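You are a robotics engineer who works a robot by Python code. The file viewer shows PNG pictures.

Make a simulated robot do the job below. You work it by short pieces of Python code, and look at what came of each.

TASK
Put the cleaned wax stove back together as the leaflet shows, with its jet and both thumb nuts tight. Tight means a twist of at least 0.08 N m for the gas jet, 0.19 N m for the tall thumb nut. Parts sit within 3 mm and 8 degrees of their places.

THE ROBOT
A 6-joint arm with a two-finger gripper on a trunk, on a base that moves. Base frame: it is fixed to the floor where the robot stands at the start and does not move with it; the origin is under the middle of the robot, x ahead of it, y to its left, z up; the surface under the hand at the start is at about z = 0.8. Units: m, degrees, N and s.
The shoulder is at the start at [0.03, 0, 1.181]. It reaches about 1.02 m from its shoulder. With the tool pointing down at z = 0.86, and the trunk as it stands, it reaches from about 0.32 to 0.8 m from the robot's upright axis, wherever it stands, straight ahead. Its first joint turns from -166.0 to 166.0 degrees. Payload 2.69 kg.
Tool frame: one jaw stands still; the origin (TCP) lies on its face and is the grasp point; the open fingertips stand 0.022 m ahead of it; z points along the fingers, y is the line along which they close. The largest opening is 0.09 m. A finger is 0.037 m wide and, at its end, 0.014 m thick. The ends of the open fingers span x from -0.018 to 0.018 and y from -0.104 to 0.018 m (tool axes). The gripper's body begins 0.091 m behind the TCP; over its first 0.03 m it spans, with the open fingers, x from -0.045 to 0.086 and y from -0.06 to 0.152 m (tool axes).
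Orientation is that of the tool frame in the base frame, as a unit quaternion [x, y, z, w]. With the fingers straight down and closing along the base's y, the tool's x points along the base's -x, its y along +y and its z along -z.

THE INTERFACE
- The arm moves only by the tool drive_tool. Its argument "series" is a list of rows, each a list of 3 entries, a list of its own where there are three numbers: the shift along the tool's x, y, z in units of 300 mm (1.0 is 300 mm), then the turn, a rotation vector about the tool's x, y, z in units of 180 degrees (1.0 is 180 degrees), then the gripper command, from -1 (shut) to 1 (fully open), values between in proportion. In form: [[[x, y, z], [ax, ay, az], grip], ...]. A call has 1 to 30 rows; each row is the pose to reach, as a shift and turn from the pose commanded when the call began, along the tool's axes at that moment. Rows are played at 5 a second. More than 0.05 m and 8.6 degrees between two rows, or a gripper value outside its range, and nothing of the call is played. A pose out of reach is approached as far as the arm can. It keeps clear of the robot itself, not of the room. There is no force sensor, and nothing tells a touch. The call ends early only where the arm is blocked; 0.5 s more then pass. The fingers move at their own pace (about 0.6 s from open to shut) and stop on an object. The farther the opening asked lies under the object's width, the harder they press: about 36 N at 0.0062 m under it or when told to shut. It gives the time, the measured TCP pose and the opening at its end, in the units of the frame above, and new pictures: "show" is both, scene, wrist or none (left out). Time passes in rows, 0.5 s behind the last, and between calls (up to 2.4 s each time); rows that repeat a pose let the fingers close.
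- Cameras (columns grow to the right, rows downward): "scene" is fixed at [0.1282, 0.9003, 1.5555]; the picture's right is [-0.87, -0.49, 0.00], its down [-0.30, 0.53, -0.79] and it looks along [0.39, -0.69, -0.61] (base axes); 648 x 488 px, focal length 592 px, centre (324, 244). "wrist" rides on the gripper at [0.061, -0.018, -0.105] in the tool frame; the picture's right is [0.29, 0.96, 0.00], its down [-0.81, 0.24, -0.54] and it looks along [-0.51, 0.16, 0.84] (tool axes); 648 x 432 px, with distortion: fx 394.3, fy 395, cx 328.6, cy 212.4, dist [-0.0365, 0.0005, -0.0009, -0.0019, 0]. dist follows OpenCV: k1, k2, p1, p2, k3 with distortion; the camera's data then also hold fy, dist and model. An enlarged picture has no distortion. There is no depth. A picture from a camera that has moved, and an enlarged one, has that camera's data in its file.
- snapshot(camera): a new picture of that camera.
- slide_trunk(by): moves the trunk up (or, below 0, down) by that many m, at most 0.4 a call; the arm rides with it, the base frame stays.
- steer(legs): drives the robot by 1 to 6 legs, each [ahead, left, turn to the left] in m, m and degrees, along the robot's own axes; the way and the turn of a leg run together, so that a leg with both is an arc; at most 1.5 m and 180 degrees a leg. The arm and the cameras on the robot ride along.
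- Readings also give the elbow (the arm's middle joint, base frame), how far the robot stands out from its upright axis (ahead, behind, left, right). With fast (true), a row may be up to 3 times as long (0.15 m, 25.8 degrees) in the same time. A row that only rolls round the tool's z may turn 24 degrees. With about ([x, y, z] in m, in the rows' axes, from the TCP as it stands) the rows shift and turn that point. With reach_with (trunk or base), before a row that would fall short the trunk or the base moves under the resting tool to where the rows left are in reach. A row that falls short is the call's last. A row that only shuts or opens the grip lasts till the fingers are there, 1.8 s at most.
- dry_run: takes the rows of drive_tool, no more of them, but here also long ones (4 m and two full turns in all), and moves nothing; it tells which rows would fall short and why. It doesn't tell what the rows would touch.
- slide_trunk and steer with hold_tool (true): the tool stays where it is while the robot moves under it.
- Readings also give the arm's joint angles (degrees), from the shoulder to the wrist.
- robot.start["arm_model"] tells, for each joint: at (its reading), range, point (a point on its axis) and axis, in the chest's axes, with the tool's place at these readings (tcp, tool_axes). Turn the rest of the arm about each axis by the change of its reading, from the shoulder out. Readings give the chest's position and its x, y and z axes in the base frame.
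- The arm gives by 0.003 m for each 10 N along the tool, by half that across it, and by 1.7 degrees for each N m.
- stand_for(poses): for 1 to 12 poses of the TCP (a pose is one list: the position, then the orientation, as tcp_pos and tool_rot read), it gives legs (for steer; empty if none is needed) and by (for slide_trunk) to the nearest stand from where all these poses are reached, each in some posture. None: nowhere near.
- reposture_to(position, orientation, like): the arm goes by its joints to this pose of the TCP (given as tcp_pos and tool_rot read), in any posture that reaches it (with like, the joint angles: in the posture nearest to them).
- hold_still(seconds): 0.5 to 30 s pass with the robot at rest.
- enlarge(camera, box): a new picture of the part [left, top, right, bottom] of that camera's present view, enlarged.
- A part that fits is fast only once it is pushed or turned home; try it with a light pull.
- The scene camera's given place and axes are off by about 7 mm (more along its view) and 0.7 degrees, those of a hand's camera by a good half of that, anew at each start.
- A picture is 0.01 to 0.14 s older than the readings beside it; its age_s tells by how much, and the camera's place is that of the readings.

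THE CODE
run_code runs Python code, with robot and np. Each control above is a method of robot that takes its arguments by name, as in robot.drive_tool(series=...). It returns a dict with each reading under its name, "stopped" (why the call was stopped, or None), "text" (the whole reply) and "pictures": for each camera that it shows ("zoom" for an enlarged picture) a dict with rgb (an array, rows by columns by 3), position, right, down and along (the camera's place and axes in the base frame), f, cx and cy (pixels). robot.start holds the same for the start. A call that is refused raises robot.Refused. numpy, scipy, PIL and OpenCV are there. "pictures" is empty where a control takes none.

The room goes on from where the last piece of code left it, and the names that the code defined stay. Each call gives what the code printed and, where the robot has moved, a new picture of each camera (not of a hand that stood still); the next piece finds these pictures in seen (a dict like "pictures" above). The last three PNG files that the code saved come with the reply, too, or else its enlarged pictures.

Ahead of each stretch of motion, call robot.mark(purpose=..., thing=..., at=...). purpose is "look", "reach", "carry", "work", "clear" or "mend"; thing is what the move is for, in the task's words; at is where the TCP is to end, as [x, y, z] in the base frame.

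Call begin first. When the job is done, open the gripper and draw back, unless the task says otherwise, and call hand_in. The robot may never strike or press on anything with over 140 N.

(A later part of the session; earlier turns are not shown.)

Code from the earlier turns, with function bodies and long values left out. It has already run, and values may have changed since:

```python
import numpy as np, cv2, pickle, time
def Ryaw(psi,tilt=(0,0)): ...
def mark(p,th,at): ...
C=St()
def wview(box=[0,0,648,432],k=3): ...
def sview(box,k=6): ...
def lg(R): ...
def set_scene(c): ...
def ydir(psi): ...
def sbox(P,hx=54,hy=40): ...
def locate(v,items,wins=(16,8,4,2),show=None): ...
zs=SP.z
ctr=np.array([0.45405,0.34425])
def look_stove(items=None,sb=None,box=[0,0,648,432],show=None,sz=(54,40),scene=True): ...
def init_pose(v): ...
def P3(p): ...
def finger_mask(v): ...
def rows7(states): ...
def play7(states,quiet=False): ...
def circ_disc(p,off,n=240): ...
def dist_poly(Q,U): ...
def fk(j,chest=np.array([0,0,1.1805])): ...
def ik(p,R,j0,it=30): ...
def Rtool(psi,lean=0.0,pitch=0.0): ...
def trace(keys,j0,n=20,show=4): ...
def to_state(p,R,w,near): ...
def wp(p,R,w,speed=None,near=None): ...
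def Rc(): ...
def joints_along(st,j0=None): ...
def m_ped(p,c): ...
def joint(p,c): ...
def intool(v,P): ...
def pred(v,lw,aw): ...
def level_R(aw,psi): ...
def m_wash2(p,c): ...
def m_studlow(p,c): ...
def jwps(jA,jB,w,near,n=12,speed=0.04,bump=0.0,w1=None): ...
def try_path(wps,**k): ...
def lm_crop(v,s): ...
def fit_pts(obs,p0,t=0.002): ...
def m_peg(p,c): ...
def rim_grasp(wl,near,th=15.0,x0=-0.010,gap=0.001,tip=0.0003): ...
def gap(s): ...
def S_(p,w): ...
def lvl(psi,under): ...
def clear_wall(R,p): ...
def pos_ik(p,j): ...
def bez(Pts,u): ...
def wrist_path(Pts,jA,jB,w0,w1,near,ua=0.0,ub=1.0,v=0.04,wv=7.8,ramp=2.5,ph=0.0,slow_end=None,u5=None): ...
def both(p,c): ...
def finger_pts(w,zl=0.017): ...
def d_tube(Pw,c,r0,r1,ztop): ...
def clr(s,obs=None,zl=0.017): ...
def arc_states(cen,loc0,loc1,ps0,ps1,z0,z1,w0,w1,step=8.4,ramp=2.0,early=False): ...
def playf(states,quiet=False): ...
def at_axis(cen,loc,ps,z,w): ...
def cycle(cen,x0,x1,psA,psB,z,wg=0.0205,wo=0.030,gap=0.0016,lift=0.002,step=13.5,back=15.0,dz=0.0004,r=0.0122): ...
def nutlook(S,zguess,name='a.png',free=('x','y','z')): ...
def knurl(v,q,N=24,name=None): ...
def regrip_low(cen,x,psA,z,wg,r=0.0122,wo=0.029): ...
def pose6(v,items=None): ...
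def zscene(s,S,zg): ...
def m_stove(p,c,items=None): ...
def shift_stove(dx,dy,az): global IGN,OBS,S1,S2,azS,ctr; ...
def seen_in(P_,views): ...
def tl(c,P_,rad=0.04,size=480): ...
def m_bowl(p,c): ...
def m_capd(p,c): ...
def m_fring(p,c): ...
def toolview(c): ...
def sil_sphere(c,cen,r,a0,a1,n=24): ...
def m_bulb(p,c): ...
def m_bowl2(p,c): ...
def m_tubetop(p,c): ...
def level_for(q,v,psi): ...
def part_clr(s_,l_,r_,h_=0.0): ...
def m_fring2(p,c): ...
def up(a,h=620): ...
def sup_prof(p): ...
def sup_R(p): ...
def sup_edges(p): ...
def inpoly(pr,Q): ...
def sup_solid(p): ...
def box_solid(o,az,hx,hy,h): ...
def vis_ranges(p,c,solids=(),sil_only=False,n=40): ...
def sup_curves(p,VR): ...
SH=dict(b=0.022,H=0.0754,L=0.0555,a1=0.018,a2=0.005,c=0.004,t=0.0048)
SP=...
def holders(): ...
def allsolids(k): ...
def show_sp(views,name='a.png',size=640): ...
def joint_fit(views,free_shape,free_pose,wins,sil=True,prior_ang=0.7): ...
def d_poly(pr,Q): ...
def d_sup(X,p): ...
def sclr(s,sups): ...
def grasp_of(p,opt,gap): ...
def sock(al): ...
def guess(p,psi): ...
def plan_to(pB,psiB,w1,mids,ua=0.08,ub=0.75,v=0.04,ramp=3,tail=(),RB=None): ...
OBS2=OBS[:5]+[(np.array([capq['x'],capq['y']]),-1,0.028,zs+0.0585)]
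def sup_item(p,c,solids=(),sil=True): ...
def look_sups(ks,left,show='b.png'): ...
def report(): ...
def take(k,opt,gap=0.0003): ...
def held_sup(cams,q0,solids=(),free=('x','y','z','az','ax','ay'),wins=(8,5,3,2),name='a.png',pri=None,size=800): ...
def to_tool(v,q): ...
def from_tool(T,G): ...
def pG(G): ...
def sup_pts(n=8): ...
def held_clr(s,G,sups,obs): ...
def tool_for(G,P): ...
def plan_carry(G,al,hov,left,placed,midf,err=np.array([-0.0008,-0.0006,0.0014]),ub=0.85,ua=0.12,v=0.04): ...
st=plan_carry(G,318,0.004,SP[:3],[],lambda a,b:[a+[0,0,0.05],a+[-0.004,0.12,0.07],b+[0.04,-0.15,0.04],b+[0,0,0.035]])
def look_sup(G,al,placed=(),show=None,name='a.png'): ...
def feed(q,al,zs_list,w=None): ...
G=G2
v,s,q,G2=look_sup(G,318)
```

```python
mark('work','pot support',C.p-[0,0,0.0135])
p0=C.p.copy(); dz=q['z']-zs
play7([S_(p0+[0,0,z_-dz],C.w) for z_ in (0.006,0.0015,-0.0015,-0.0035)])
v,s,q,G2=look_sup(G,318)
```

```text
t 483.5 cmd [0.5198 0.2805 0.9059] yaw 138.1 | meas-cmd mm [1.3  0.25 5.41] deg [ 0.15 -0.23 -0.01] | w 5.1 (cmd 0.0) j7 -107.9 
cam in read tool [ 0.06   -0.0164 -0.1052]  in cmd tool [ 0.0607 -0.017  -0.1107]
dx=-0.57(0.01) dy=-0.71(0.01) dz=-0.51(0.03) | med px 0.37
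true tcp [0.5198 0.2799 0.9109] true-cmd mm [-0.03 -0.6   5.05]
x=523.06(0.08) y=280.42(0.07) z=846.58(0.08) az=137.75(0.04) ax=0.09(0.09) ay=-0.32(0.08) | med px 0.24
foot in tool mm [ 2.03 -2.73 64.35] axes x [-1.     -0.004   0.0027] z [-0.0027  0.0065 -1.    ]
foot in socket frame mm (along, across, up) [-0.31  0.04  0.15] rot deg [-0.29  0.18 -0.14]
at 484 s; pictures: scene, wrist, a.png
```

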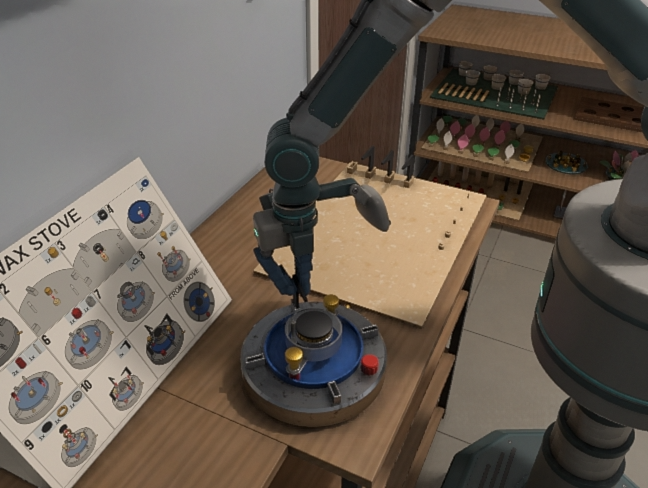

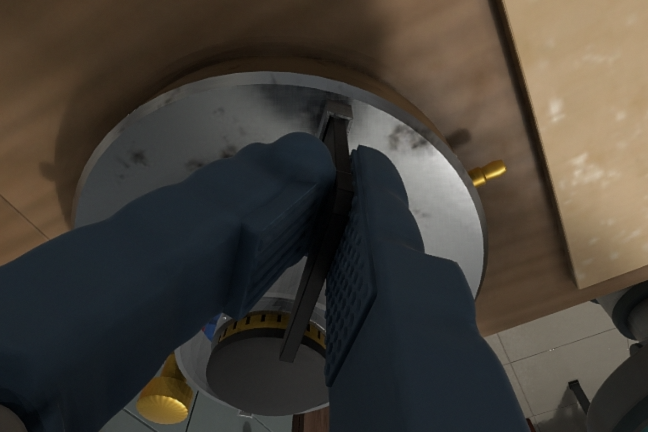

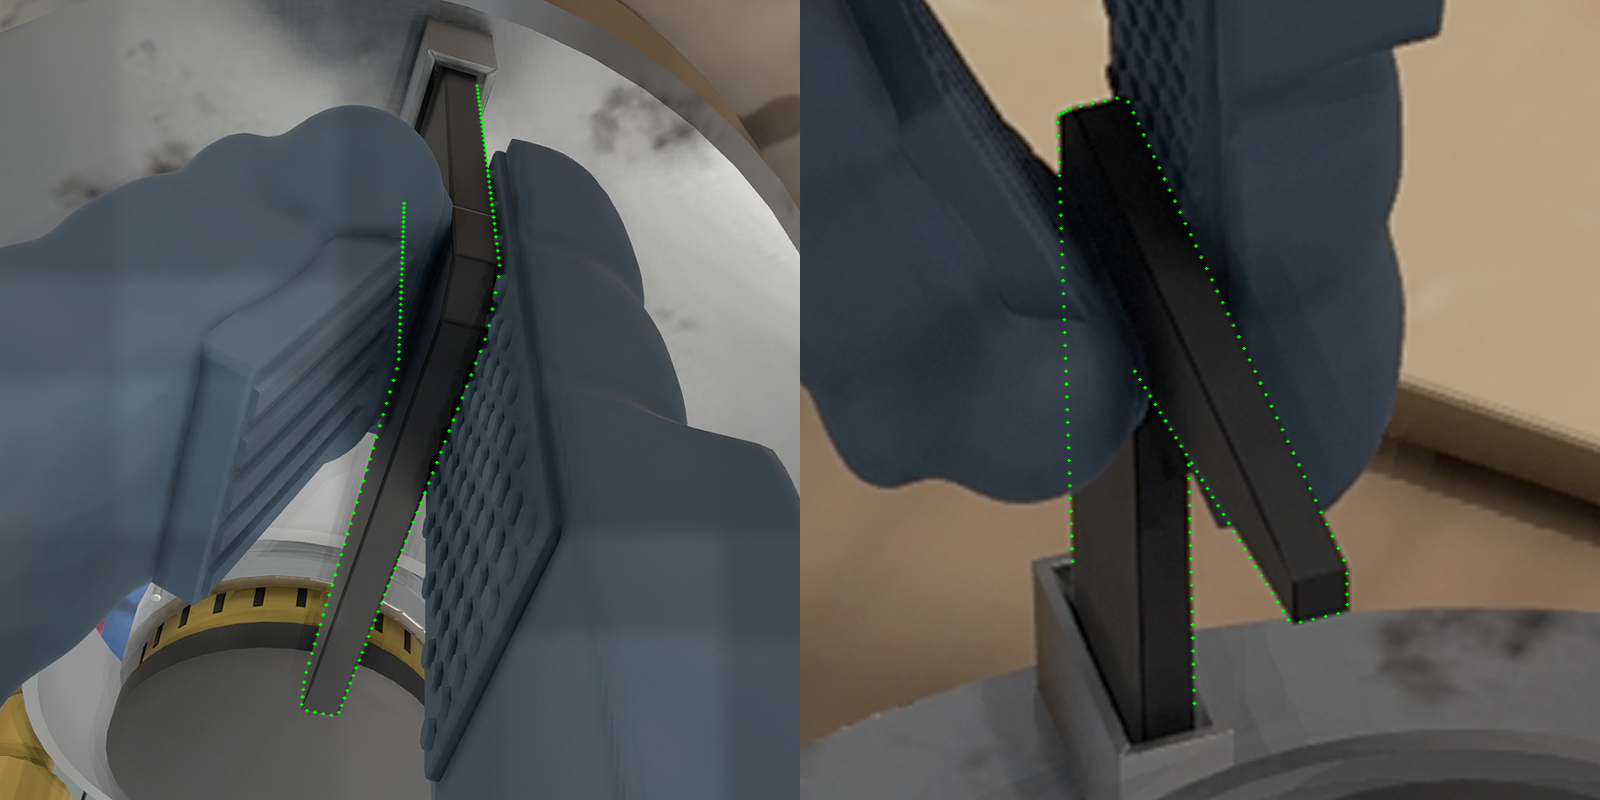

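```python
placed=[dict(q)]
def release_and_next(k,opt,left,placed,midf,unload,ua=0.1,ub=0.85,go=True,v=0.04):
    p0=C.p.copy(); y=ydir(C.psi); p1=p0+[0,0,unload]
    rel=[S_(p1,0.016),S_(p1+y*0.002+[0,0,0.001],0.016),S_(p1+y*0.0035+[0,0,0.009],0.016),S_(p1+y*0.004+[0,0,0.026],0.016),S_(p1+y*0.004+[0,0,0.042],0.016)]
    pS=rel[-1][:3]
    pg,psi=grasp_of(SP[k],opt,0.0045); ph=pg-np.array([-0.001,-0.0008,0.0015])+[0,0,0.040]; psi=C.psi+(psi-C.psi+180)%360-180
    jA,e=ik(pS,Rc(),np.array(C.m['j'],float)); jB,e=ik(ph,Ryaw(psi),guess(ph,psi)); assert e<1e-3
    st,JJ=wrist_path(np.array([pS]+midf(pS,ph)+[ph]),jA,jB,0.016,0.016,C.psi,ua=ua,ub=ub,v=v,ramp=2.5)
    al_=np.vstack([rel,st])
    for s_ in al_: print(s_.round(4),'fingers',[float(x) for x in sclr(s_,left+placed)],np.round(clr(s_,OBS2),0))
    print(jA.round(0),jB.round(0),len(al_),robot.dry_run(series=rows7(al_[:30]))['text'][:200]); return np.array(rel),st
rel,st=release_and_next(2,'A',SP[:3],placed,lambda a,b:[a+[0.003,-0.01,0.025],a+[0.04,-0.18,0.02],b+[-0.008,0.08,0.05],b+[0,0,0.035]],0.003)
```

```text
[  0.5198   0.2805   0.9089 138.0643   0.016   -0.303    0.1623] fingers [-0.7, 11.6] [25. 29.]
[  0.5185   0.279    0.9099 138.0643   0.016   -0.303    0.1623] fingers [1.3, 9.6] [24. 29.]
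[  0.5175   0.2778   0.9179 138.0643   0.016   -0.303    0.1623] fingers [2.8, 8.0] [24. 29.]
[  0.5171   0.2775   0.9349 138.0643   0.016   -0.303    0.1623] fingers [3.4, 8.9] [29. 36.]
[  0.5171   0.2775   0.9509 138.0643   0.016   -0.303    0.1623] fingers [7.5, 18.0] [39. 48.]
[  0.5191   0.2693   0.9572 137.2345   0.016   -0.1642  -0.0803] fingers [15.2, 20.6] [46. 57.]
[  0.5247   0.2443   0.9629 134.8277   0.016   -0.2325   0.0731] fingers [28.8, 23.6] [60. 72.]
[  0.5329   0.2067   0.9662 131.3097   0.016   -0.44     0.6427] fingers [58.0, 45.0] [86. 91.]
[  0.541    0.169    0.9676 127.6901   0.016   -0.5551   1.2055] fingers [92.2, 78.3] [117. 118.]
[  0.549    0.1312   0.968  124.0121   0.016   -0.5618   1.6744] fingers [128.4, 115.3] [151. 151.]
[  0.5568   0.0934   0.9677 120.3172   0.016   -0.4778   2.0075] fingers [165.4, 153.9] [186. 185.]
[  0.5646   0.0556   0.9669 116.6467   0.016   -0.3331   2.1811] fingers [202.8, 193.1] [223. 222.]
[  0.5723   0.0178   0.9657 113.0409   0.016   -0.1632   2.1847] fingers [182.6, 192.5] [259. 259.]
[  0.5798  -0.02     0.9639 109.5368   0.016   -0.0038   2.0193] fingers [146.9, 154.4] [296. 297.]
[  0.5872  -0.0579   0.9616 106.1663   0.016    0.1126   1.6964] fingers [112.0, 117.5] [333. 334.]
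[  0.5944  -0.0957   0.9586 102.9555   0.016    0.1603   1.2383] fingers [79.8, 82.9] [370. 373.]
[ 0.6014 -0.1334  0.9545 99.9254  0.016   0.1234  0.6803] fingers [52.1, 55.1] [407. 411.]
[ 0.6081 -0.171   0.9486 97.0946  0.016   0.0042  0.0849] fingers [39.5, 44.3] [444. 448.]
[ 0.6141 -0.2077  0.9385 94.5023  0.016  -0.1427 -0.3844] fingers [28.9, 35.5] [479. 485.]
[ 0.6169 -0.2273  0.9244 92.9369  0.016  -0.1399 -0.3591] fingers [14.8, 24.0] [498. 504.]
[ 0.6172 -0.2297  0.9156 92.742   0.016   0.      0.    ] fingers [6.7, 16.9] [500. 507.]
[ -29.   42.    0.  100.   -0.   39. -109.] [  21.   53.    0.   84.    0.   44. -114.] 21 every row is in reach
at 484 s; pictures: scene, wrist
```

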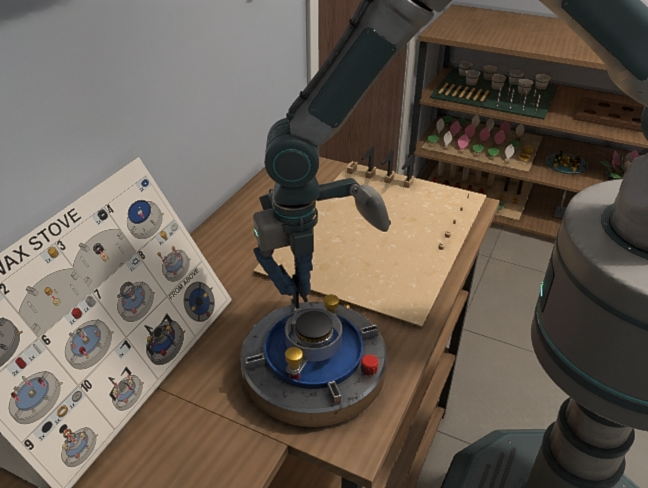

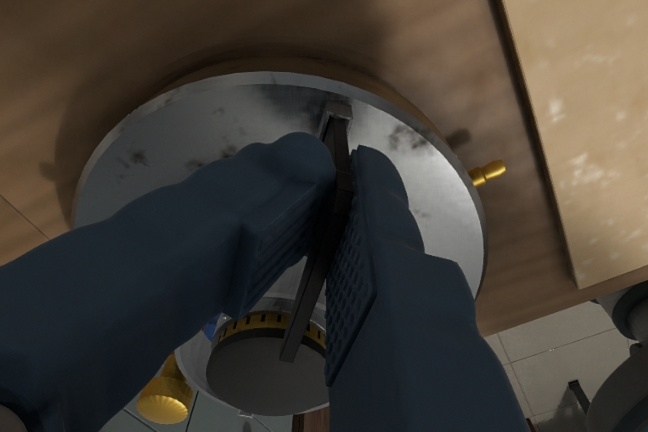

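```python
def do_release(rel):
    mark('clear','pot support',rel[-1][:3]); r=rel.copy(); r[0][:3]=C.p; play7(r,quiet=True)
do_release(rel)
mark('reach','pot support',grasp_of(SP[2],'A',0.0003)[0])
play7(st)
v=look_sups([2,1,0],[0,1,2])
s=set_scene(sview(sbox(np.r_[ctr,zs+0.04],80,70)))
qq=held_sup([s],placed[0],[box_solid(np.array([placed[0]['x'],placed[0]['y'],zs]),placed[0]['az'],0.0139,0.0054,0.016)],free=('z','az','ax','ay'))
```

```text
t 489.7 cmd [ 0.6172 -0.2297  0.9156] yaw 92.7 | meas-cmd mm [1.05 0.14 1.65] deg [ 0.09 -0.24  0.17] | w 15.9 (cmd 16.0) j7 -114.3 
cam in read tool [ 0.0609 -0.0154 -0.1066]  in cmd tool [ 0.0609 -0.0162 -0.1082]
dx=-1.42(0.01) dy=-1.12(0.01) dz=0.26(0.03) | med px 0.22
true tcp [ 0.6155 -0.2307  0.918 ] true-cmd mm [-1.61 -0.96  2.41]
z=847.06(0.22) az=137.33(0.16) ax=-0.17(0.12) ay=-0.15(0.10) | med px 0.70
at 490 s; pictures: scene, wrist, b.png, a.png
```

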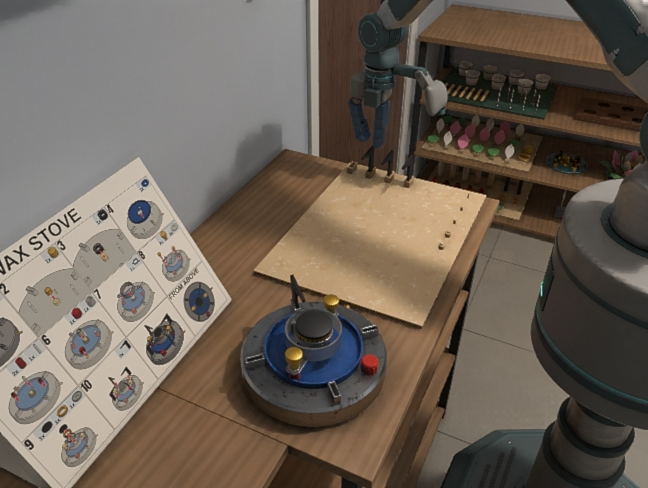

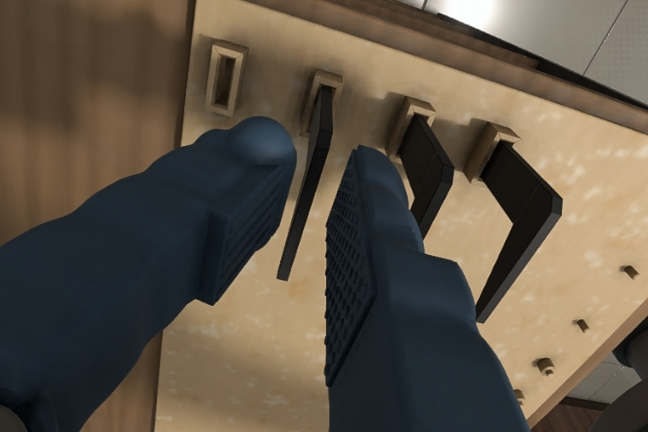

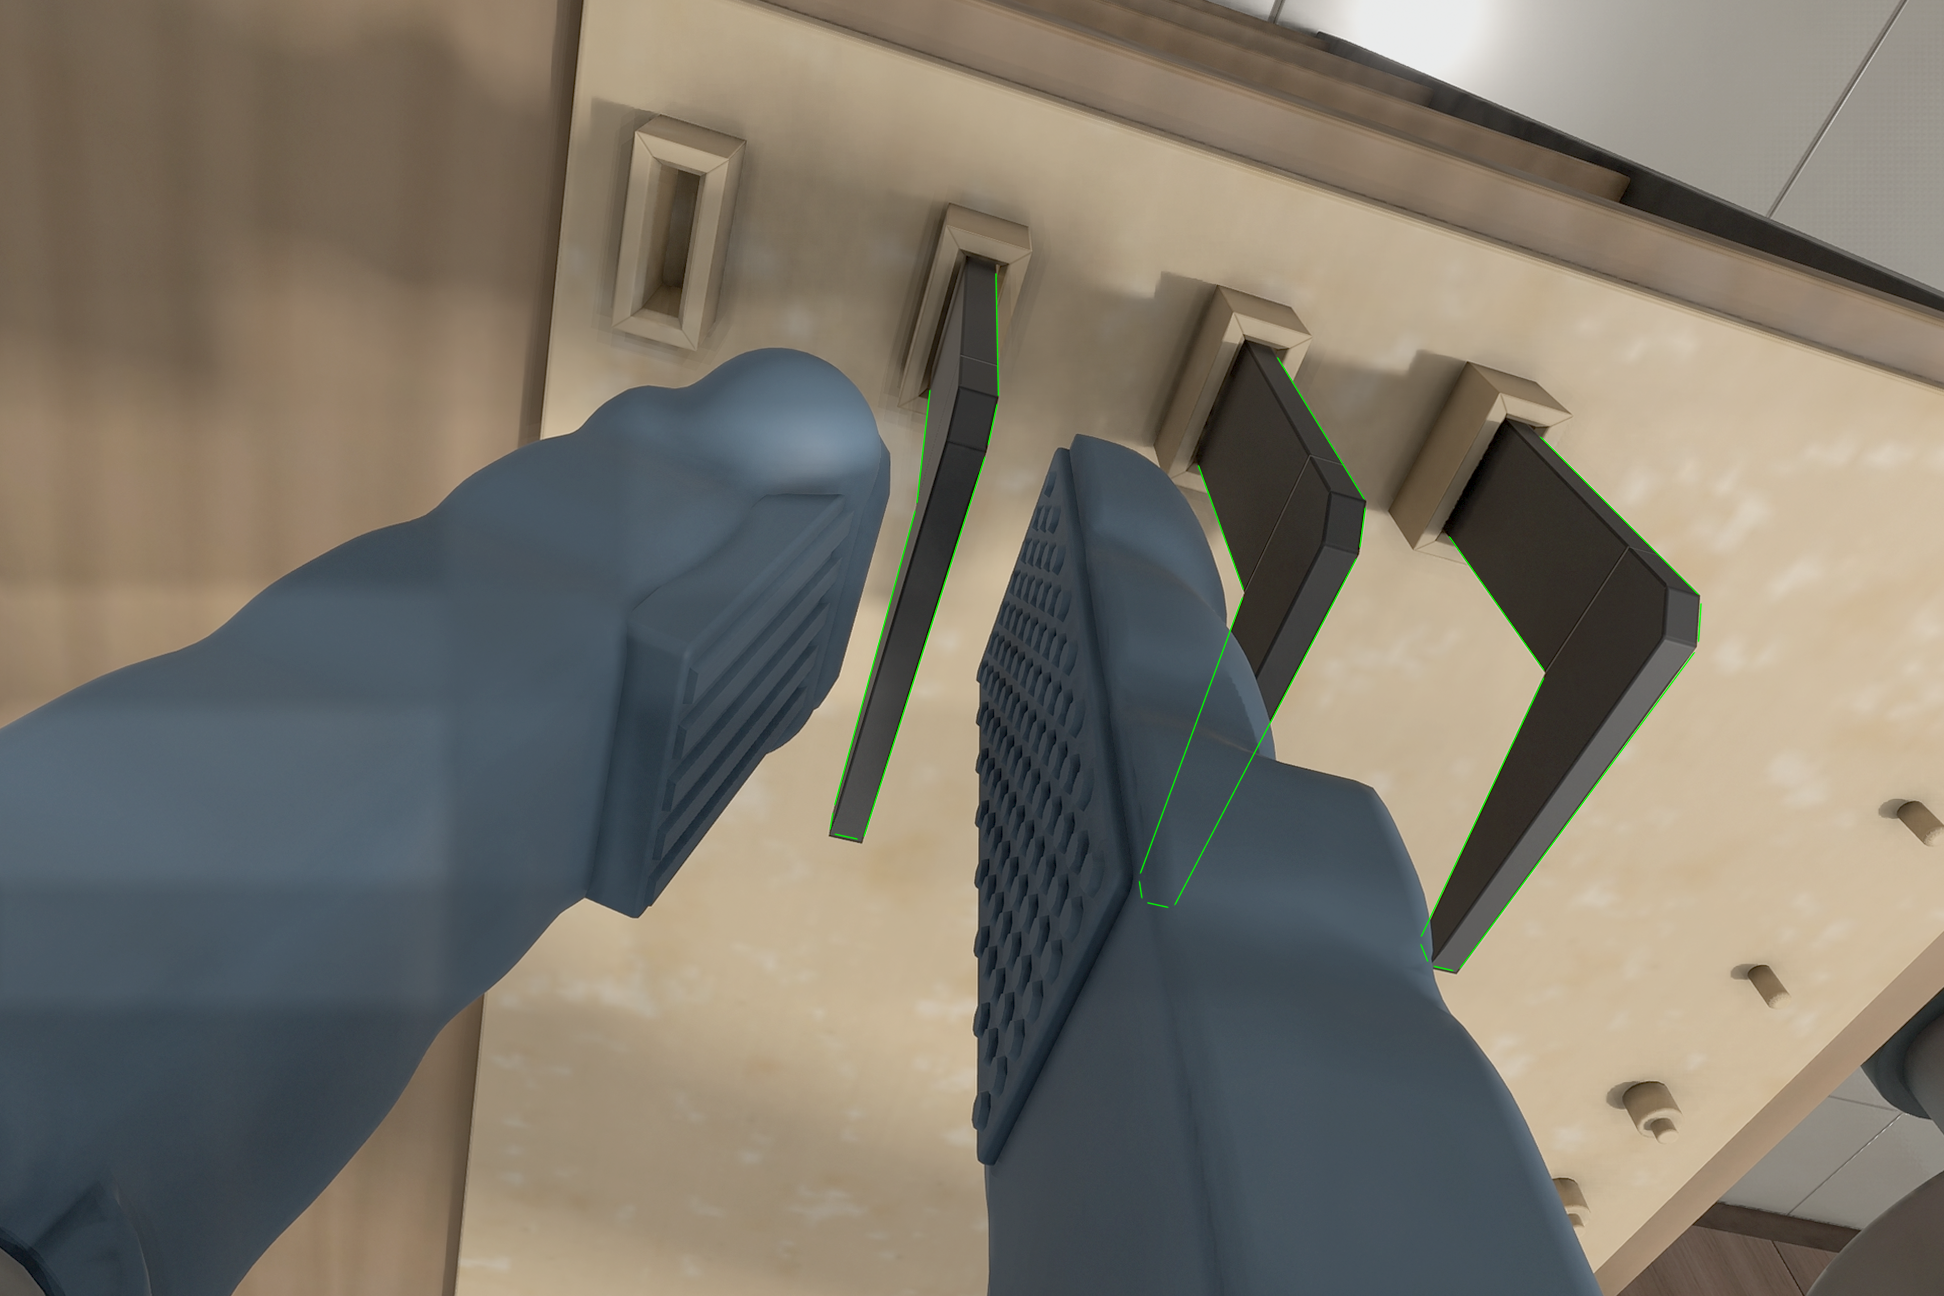

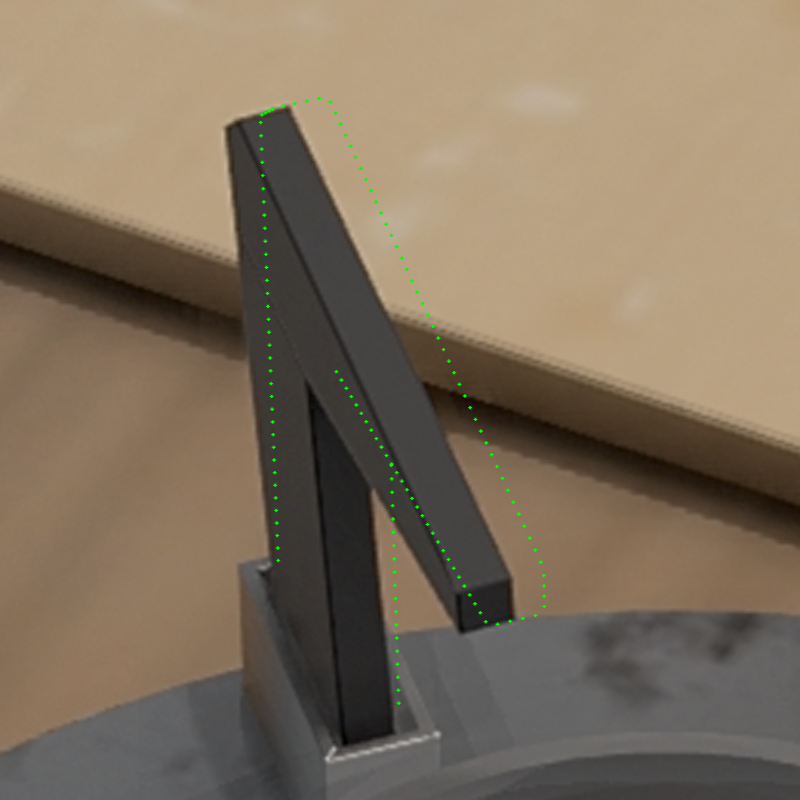

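```python
P=sock(318); solS=[box_solid(np.array([P['x'],P['y'],zs]),P['az'],0.0139,0.0054,0.016)]
def rel_sock(q,al):
    P=sock(al); R=sup_R(P); o=np.array([q['x']-P['x'],q['y']-P['y'],q['z']-zs]); Rq=sup_R(q)
    f=lambda l: (R.T@(o+Rq@l)-l)*1000
    print('foot',f(np.zeros(3)).round(2),'middle',f(np.array([0.012,0,0.05])).round(2),'tip',f(np.array([SH['L'],0,SH['H']])).round(2),'rot',np.degrees(lg(R.T@Rq)).round(2))
ar=sup_R(P)@[2.4,0,0]
q0=dict(P,ax=ar[0],ay=ar[1])
qq=held_sup([s],q0,solS,free=('x','y','z','az','ax','ay'),wins=(14,8,5,3,2),pri={'x':(P['x'],0.0003),'y':(P['y'],0.0003),'z':(zs,0.0005)})
rel_sock(qq,318)
```

```text
x=522.83(0.07) y=280.61(0.08) z=846.52(0.13) az=137.93(0.06) ax=-1.78(0.09) ay=1.87(0.07) | med px 0.23
foot [-0.01  0.06  0.09] middle [-0.18 -2.18  0.08] tip [-0.27 -3.31  0.21] rot [ 2.58 -0.2   0.04]
at 490 s; pictures: a.png
```

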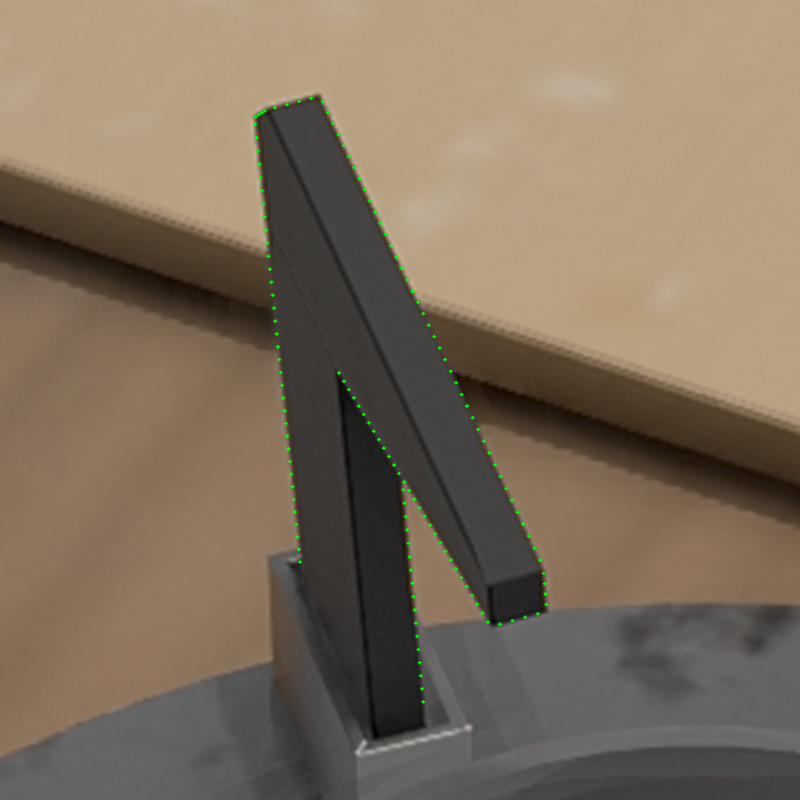

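```python
placed=[dict(qq)]
def after_take(k,left):
    v=wview([0,0,648,432]); init_pose(v); v.occ=finger_mask(v)
    items=[sup_item(SP[j],v,[sup_solid(SP[i]) for i in left+[k] if i!=j]+holders()) for j in left]
    if items: locate(v,items,wins=(24,12,6,3,2)); C.err=v.T[0]-C.p
    q=held_sup([v],SP[k],holders(),wins=(14,8,5,3,2)); G=to_tool(v,q); pG(G); return G
take(2,'A')
G=after_take(2,[0,1])
def plan_carry(G,al,hov,left,placed,midf,err=np.array([-0.0005,-0.0005,0.0013]),ub=0.85,ua=0.12,v=0.04,psi_to=None):
    pB,RB=tool_for(G,sock(al)); pB=pB+[0,0,0.0157+hov]-err
    psiB=np.degrees(np.arctan2(-RB[1,0],-RB[0,0])); psiB=C.psi+(psiB-C.psi+180)%360-180
    lift=[C.p+[0,0,0.004],C.p+[0,0,0.012],C.p+[0,0,0.023]]; pS=lift[-1]
    jA,e=ik(pS,Rc(),np.array(C.m['j'],float)); jB,e=ik(pB,RB,guess(pB,psiB)); assert e<1e-3
    st,JJ=wrist_path(np.array([pS]+midf(pS,pB)+[pB]),jA,jB,C.w,C.w,C.psi,ua=ua,ub=ub,v=v,ramp=3,ph=0.0)
    st=np.vstack([[S_(p,C.w) for p in lift],st])
    for s_ in st: print(s_.round(4),'held',[float(x) for x in held_clr(s_,G,left+placed,OBS2)],'fingers',[float(x) for x in sclr(s_,left+placed)],np.round(clr(s_,OBS2),0))
    print(jA.round(0),jB.round(0),len(st),robot.dry_run(series=rows7(st[:30]))['text'][:200]); return st
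st=plan_carry(G,228,0.004,SP[:2],placed,lambda a,b:[a+[0,0,0.07],a+[-0.004,0.14,0.07],b+[0.01,-0.16,0.04],b+[-0.003,-0.005,0.04]])
```

```text
t 491.4 cmd [ 0.622  -0.2294  0.8746] yaw 92.7 | meas-cmd mm [-0.26  0.48  1.95] deg [0.   0.   0.02] | w 5.1 (cmd 0.0) j7 -113.8 
cam in read tool [ 0.0607 -0.017  -0.1052]  in cmd tool [ 0.0602 -0.0168 -0.1072]
dx=-0.91(0.04) dy=-0.71(0.02) dz=-0.12(0.04) | med px 0.25
true tcp [ 0.6205 -0.2297  0.8764] true-cmd mm [-1.47 -0.28  1.75]
x=623.33(0.12) y=-231.76(0.25) z=812.71(0.19) az=92.70(0.06) ax=0.04(0.21) ay=-0.24(0.07) | med px 0.02
foot in tool mm [ 2.25 -2.72 63.68] axes x [-1.     -0.0022 -0.0004] z [ 0.0004  0.004  -1.    ]
[ 0.622  -0.2294  0.8786 92.7394  0.      0.      0.    ] held [44.0, 470.7, 814.9] fingers [22.7, 44.0] [500. 503.]
[ 0.622  -0.2294  0.8866 92.7394  0.      0.      0.    ] held [44.0, 470.7, 822.9] fingers [24.1, 44.0] [500. 503.]
[ 0.622  -0.2294  0.8976 92.7394  0.      0.      0.    ] held [44.1, 470.7, 833.9] fingers [25.9, 44.1] [500. 503.]
[ 0.6219 -0.2284  0.9066 92.8251  0.     -0.1528 -0.3949] held [44.3, 469.8, 842.9] fingers [27.5, 45.4] [499. 502.]
[ 0.62   -0.2173  0.9252 93.7003  0.     -0.3288 -0.8836] held [43.4, 459.3, 861.5] fingers [34.4, 51.2] [489. 492.]
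[ 0.6113 -0.1881  0.9419 90.6492  0.     -0.306  -1.0099] held [36.2, 431.3, 878.2] fingers [41.3, 55.2] [459. 462.]
[ 0.5973 -0.1531  0.9513 85.0335  0.     -0.1473 -0.7622] held [24.5, 397.2, 887.6] fingers [44.0, 54.0] [421. 426.]
[ 0.581  -0.1182  0.9568 79.6058  0.      0.0258 -0.3103] held [46.1, 362.6, 893.1] fingers [62.0, 64.2] [383. 390.]
[ 0.5633 -0.0837  0.9603 74.5014  0.      0.1528  0.1932] held [80.3, 328.1, 896.5] fingers [91.7, 89.2] [345. 353.]
[ 0.5449 -0.0495  0.9625 69.7619  0.      0.2137  0.6723] held [117.2, 293.8, 898.8] fingers [124.6, 119.4] [308. 317.]
[ 0.526  -0.0155  0.9639 65.4073  0.      0.2059  1.0768] held [150.3, 259.6, 900.1] fingers [156.8, 150.5] [271. 280.]
[ 0.5069  0.0184  0.9647 61.4465  0.      0.1398  1.3671] held [185.3, 225.6, 900.8] fingers [191.3, 182.1] [235. 245.]
[ 0.4878  0.0523  0.9649 57.8782  0.      0.0375  1.51  ] held [183.4, 191.9, 901.0] fingers [205.8, 209.9] [199. 209.]
[ 0.469   0.0863  0.9645 54.686   0.     -0.066   1.4793] held [155.0, 158.8, 900.6] fingers [178.6, 181.7] [165. 175.]
[ 0.4506  0.1206  0.9636 51.8353  0.     -0.124   1.2603] held [130.1, 127.0, 899.8] fingers [155.7, 156.7] [132. 141.]
[ 0.433   0.1553  0.962  49.273   0.     -0.0822  0.8557] held [109.6, 97.8, 898.1] fingers [137.3, 136.2] [101. 109.]
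[ 0.4167  0.1905  0.9592 46.9421  0.      0.1099  0.2956] held [94.5, 74.0, 895.5] fingers [121.4, 119.8] [75. 80.]
[ 0.4023  0.2263  0.9544 44.8425  0.      0.4684 -0.3401] held [77.7, 54.8, 890.6] fingers [103.5, 102.4] [55. 56.]
[ 0.3929  0.2576  0.9464 45.7547  0.      0.6468 -0.5339] held [61.8, 44.3, 882.5] fingers [89.4, 85.4] [45. 41.]
[ 0.3901  0.2747  0.9356 47.7314  0.      0.4129 -0.1797] held [54.7, 39.0, 871.8] fingers [84.2, 74.9] [36. 33.]
[ 0.3903  0.2778  0.9285 48.021   0.      0.1362  0.1885] held [51.9, 31.1, 864.8] fingers [83.0, 72.4] [31. 29.]
[  21.   55.    0.   82.    0.   43. -114.] [-37.  35.   0. 120.   1.  25. -12.] 21 every row is in reach
at 491 s; pictures: scene, wrist, a.png
```

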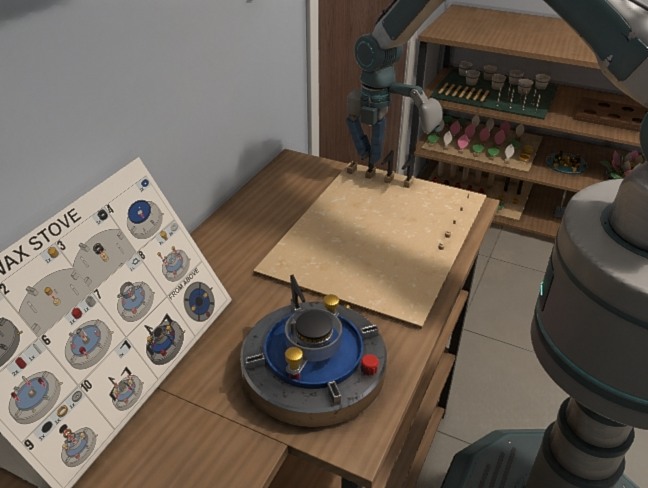

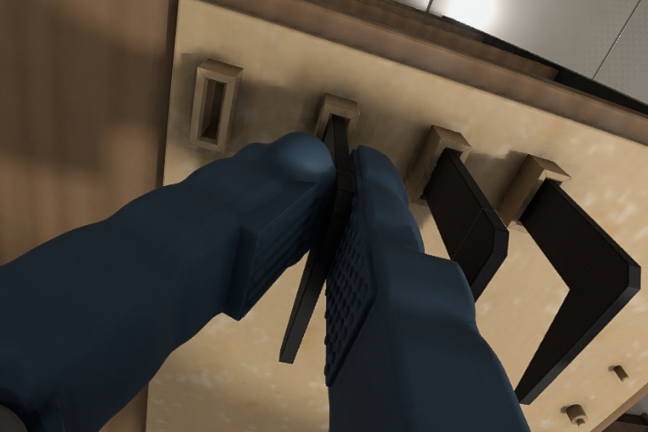

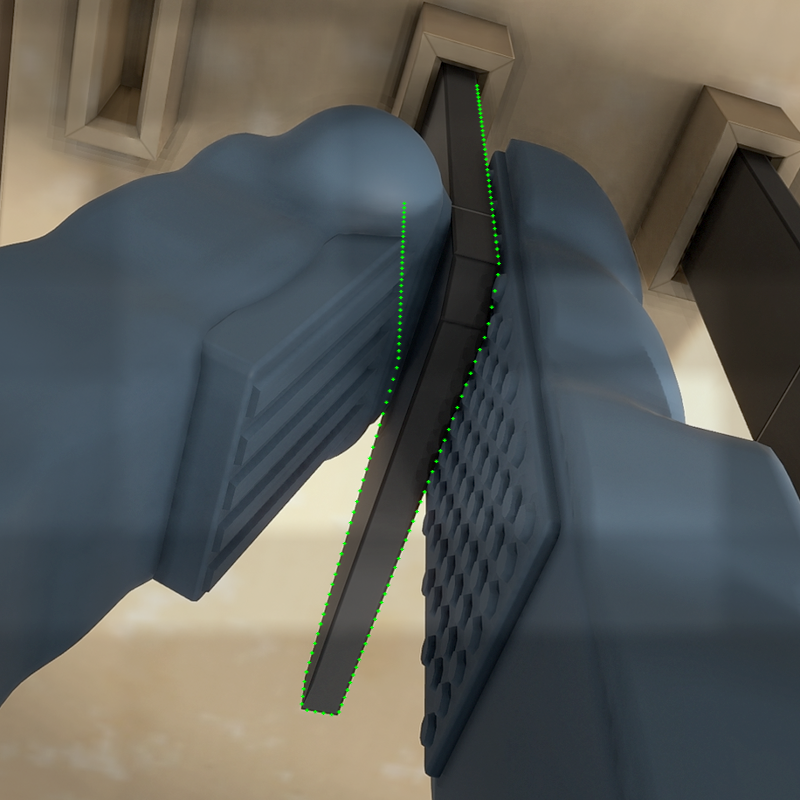

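```python
mark('carry','pot support',st[-1][:3]-[0,0,0.0197])
play7(st)
v,s,q,G2=look_sup(G,228,placed,show='b.png')
```

```text
t 496.7 cmd [0.3903 0.2778 0.9285] yaw 48.0 | meas-cmd mm [-0.73  1.5   0.77] deg [-0.02  0.11  0.03] | w 5.1 (cmd 0.0) j7 -11.0 
cam in read tool [ 0.0613 -0.0183 -0.1062]  in cmd tool [ 0.0605 -0.017  -0.107 ]
dx=0.11(0.01) dy=0.09(0.01) dz=-0.17(0.02) | med px 0.32
true tcp [0.39   0.2788 0.9298] true-cmd mm [-0.32  0.96  1.26]
x=389.77(0.03) y=274.28(0.04) z=863.68(0.04) az=47.75(0.04) ax=-1.38(0.05) ay=0.67(0.04) | med px 0.27
foot in tool mm [ 3.47 -3.05 66.09] axes x [-0.9997 -0.0052  0.0253] z [-0.0254  0.0111 -0.9996]
foot in socket frame mm (along, across, up) [-0.01  0.5  17.25] rot deg [-0.43  1.47 -0.14]
at 497 s; pictures: scene, wrist, b.png, a.png
```

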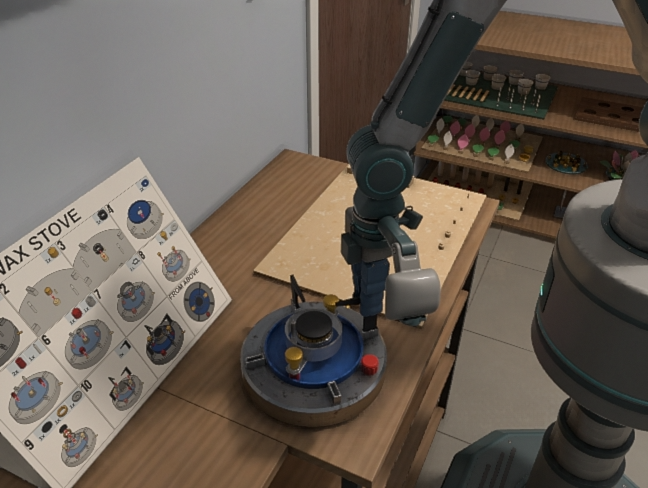

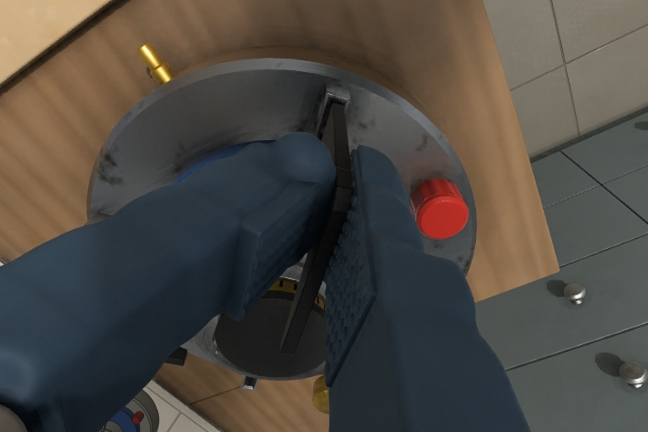

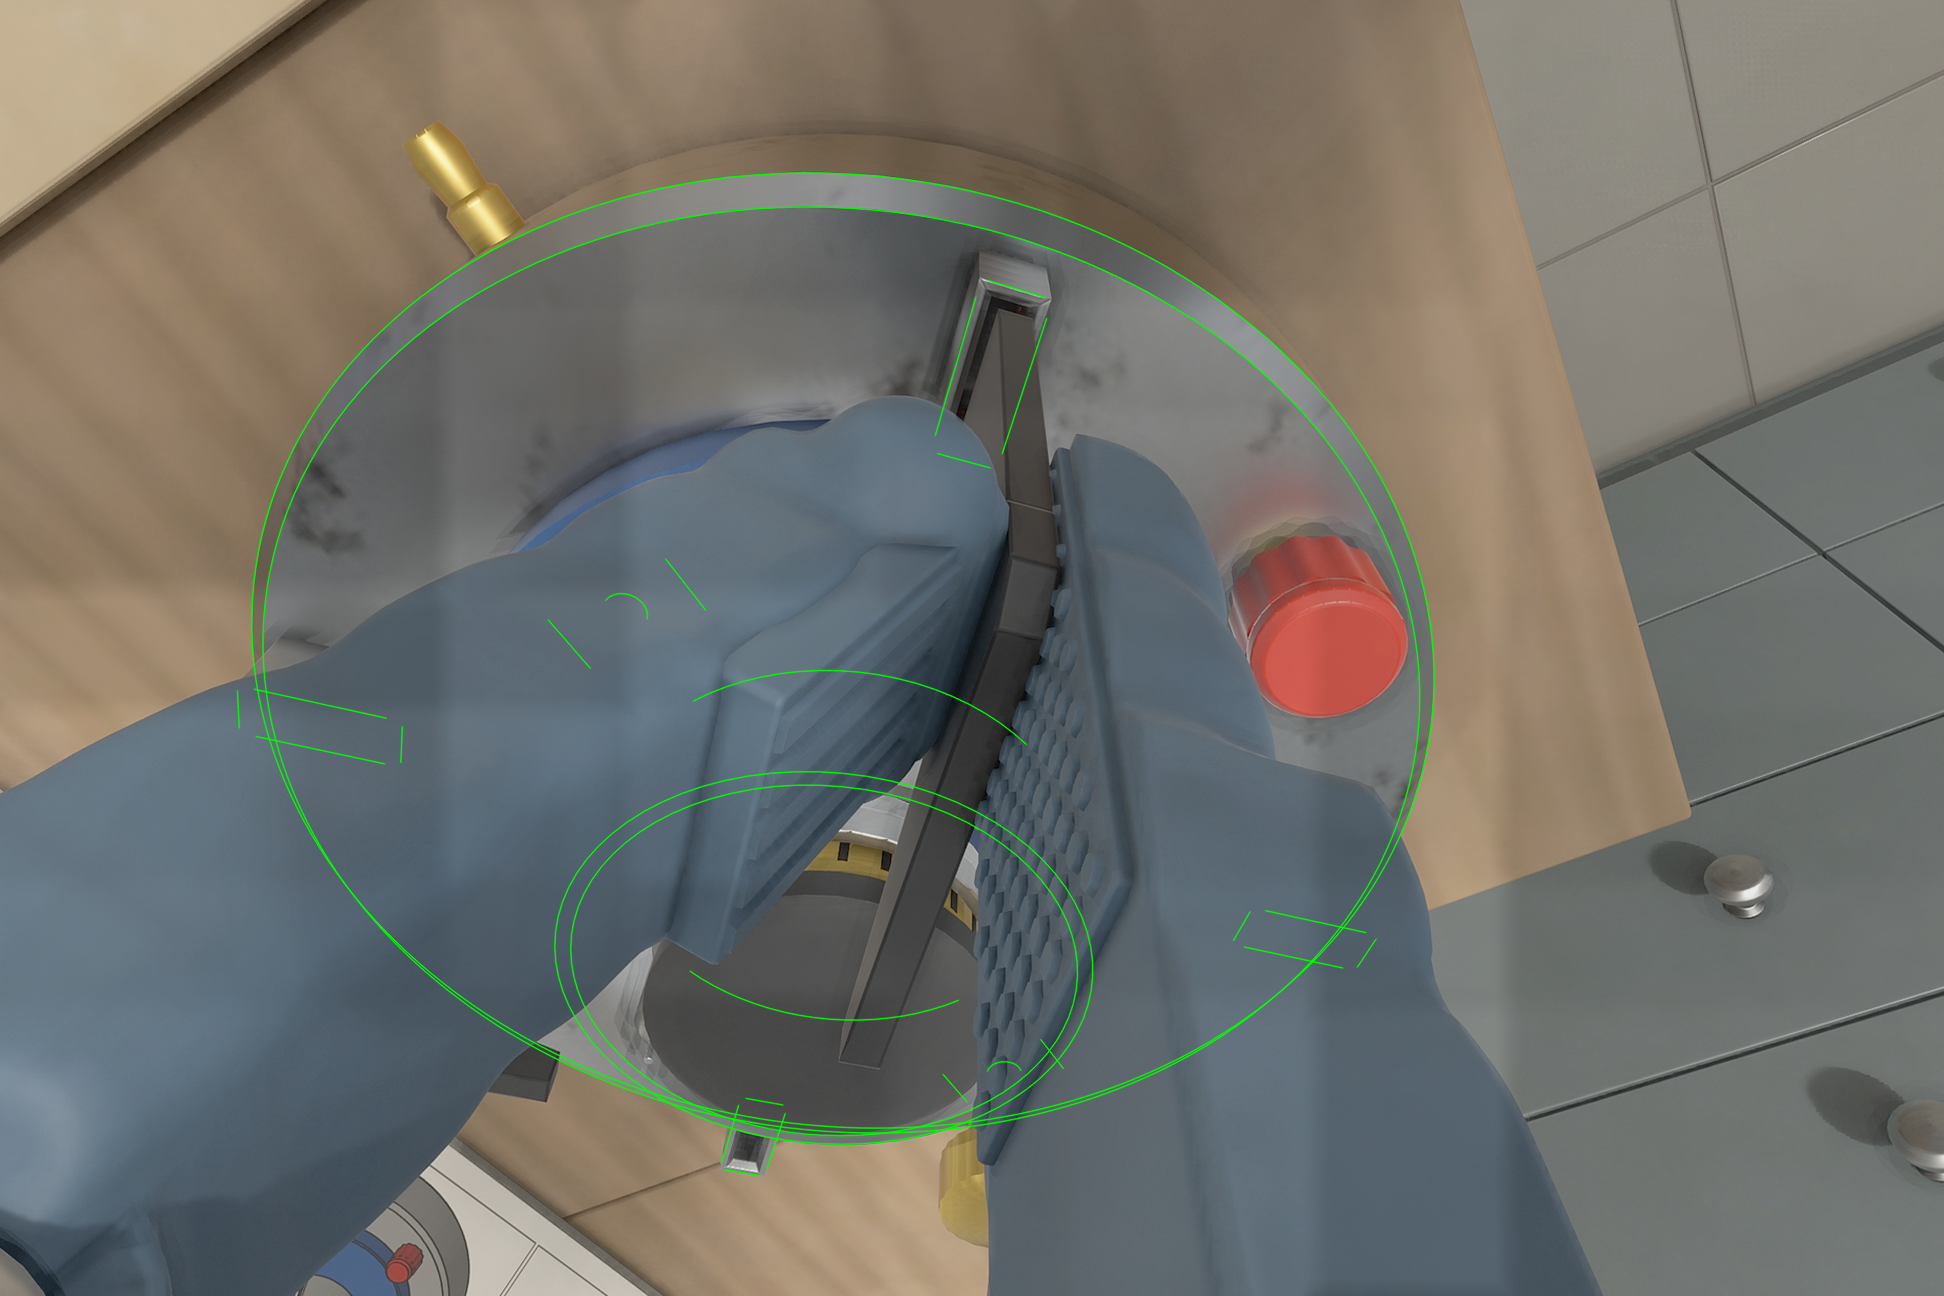

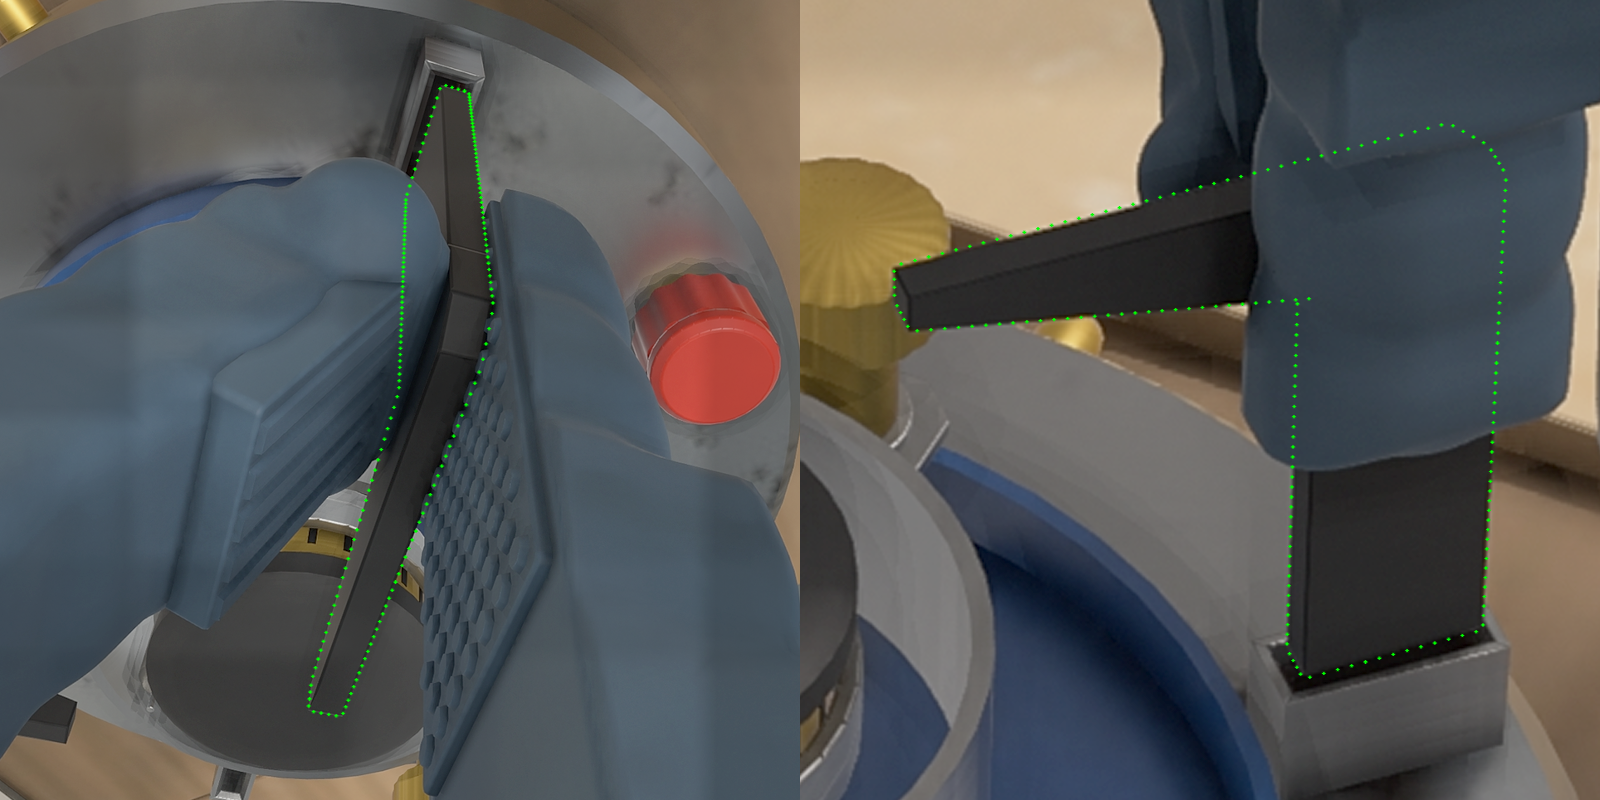

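```python
def feed_rows(v,G,al,zl):
    out=[]
    for z_ in zl:
        pT,RT=tool_for(G,dict(sock(al),z=zs+z_)); out.append(to_state(C.p+pT-v.T[0],RT@v.T[1].T@Rc(),C.w,C.psi))
    return out
rows=feed_rows(v,G2,228,[0.0168,0.0140,0.0100]); print(np.round(rows,4))
play7(rows)
v,s,q,G2=look_sup(G2,228,placed)
```

```text
[[ 0.3899  0.2759  0.9282 48.1681  0.      1.5206 -0.4775]
 [ 0.3899  0.2759  0.9254 48.1681  0.      1.5206 -0.4775]
 [ 0.3899  0.2759  0.9214 48.1681  0.      1.5206 -0.4775]]
t 497.5 cmd [0.3899 0.2759 0.9214] yaw 48.2 | meas-cmd mm [-0.03  1.03  0.13] deg [-0.1   0.11 -0.11] | w 5.1 (cmd 0.0) j7 -13.0 
cam in read tool [ 0.0609 -0.019  -0.1069]  in cmd tool [ 0.0599 -0.0181 -0.1072]
dx=-0.35(0.01) dy=0.18(0.01) dz=0.01(0.02) | med px 0.35
true tcp [0.3898 0.2765 0.9226] true-cmd mm [-0.08  0.67  1.25]
x=390.32(0.04) y=273.45(0.07) z=856.30(0.05) az=47.92(0.05) ax=-0.10(0.08) ay=0.01(0.06) | med px 0.24
foot in tool mm [ 3.57 -3.01 66.23] axes x [-0.9997 -0.0041  0.0254] z [-0.0254  0.01   -0.9996]
foot in socket frame mm (along, across, up) [-0.25 -0.47  9.86] rot deg [-0.06  0.08  0.03]
at 498 s; pictures: scene, wrist, a.png
```

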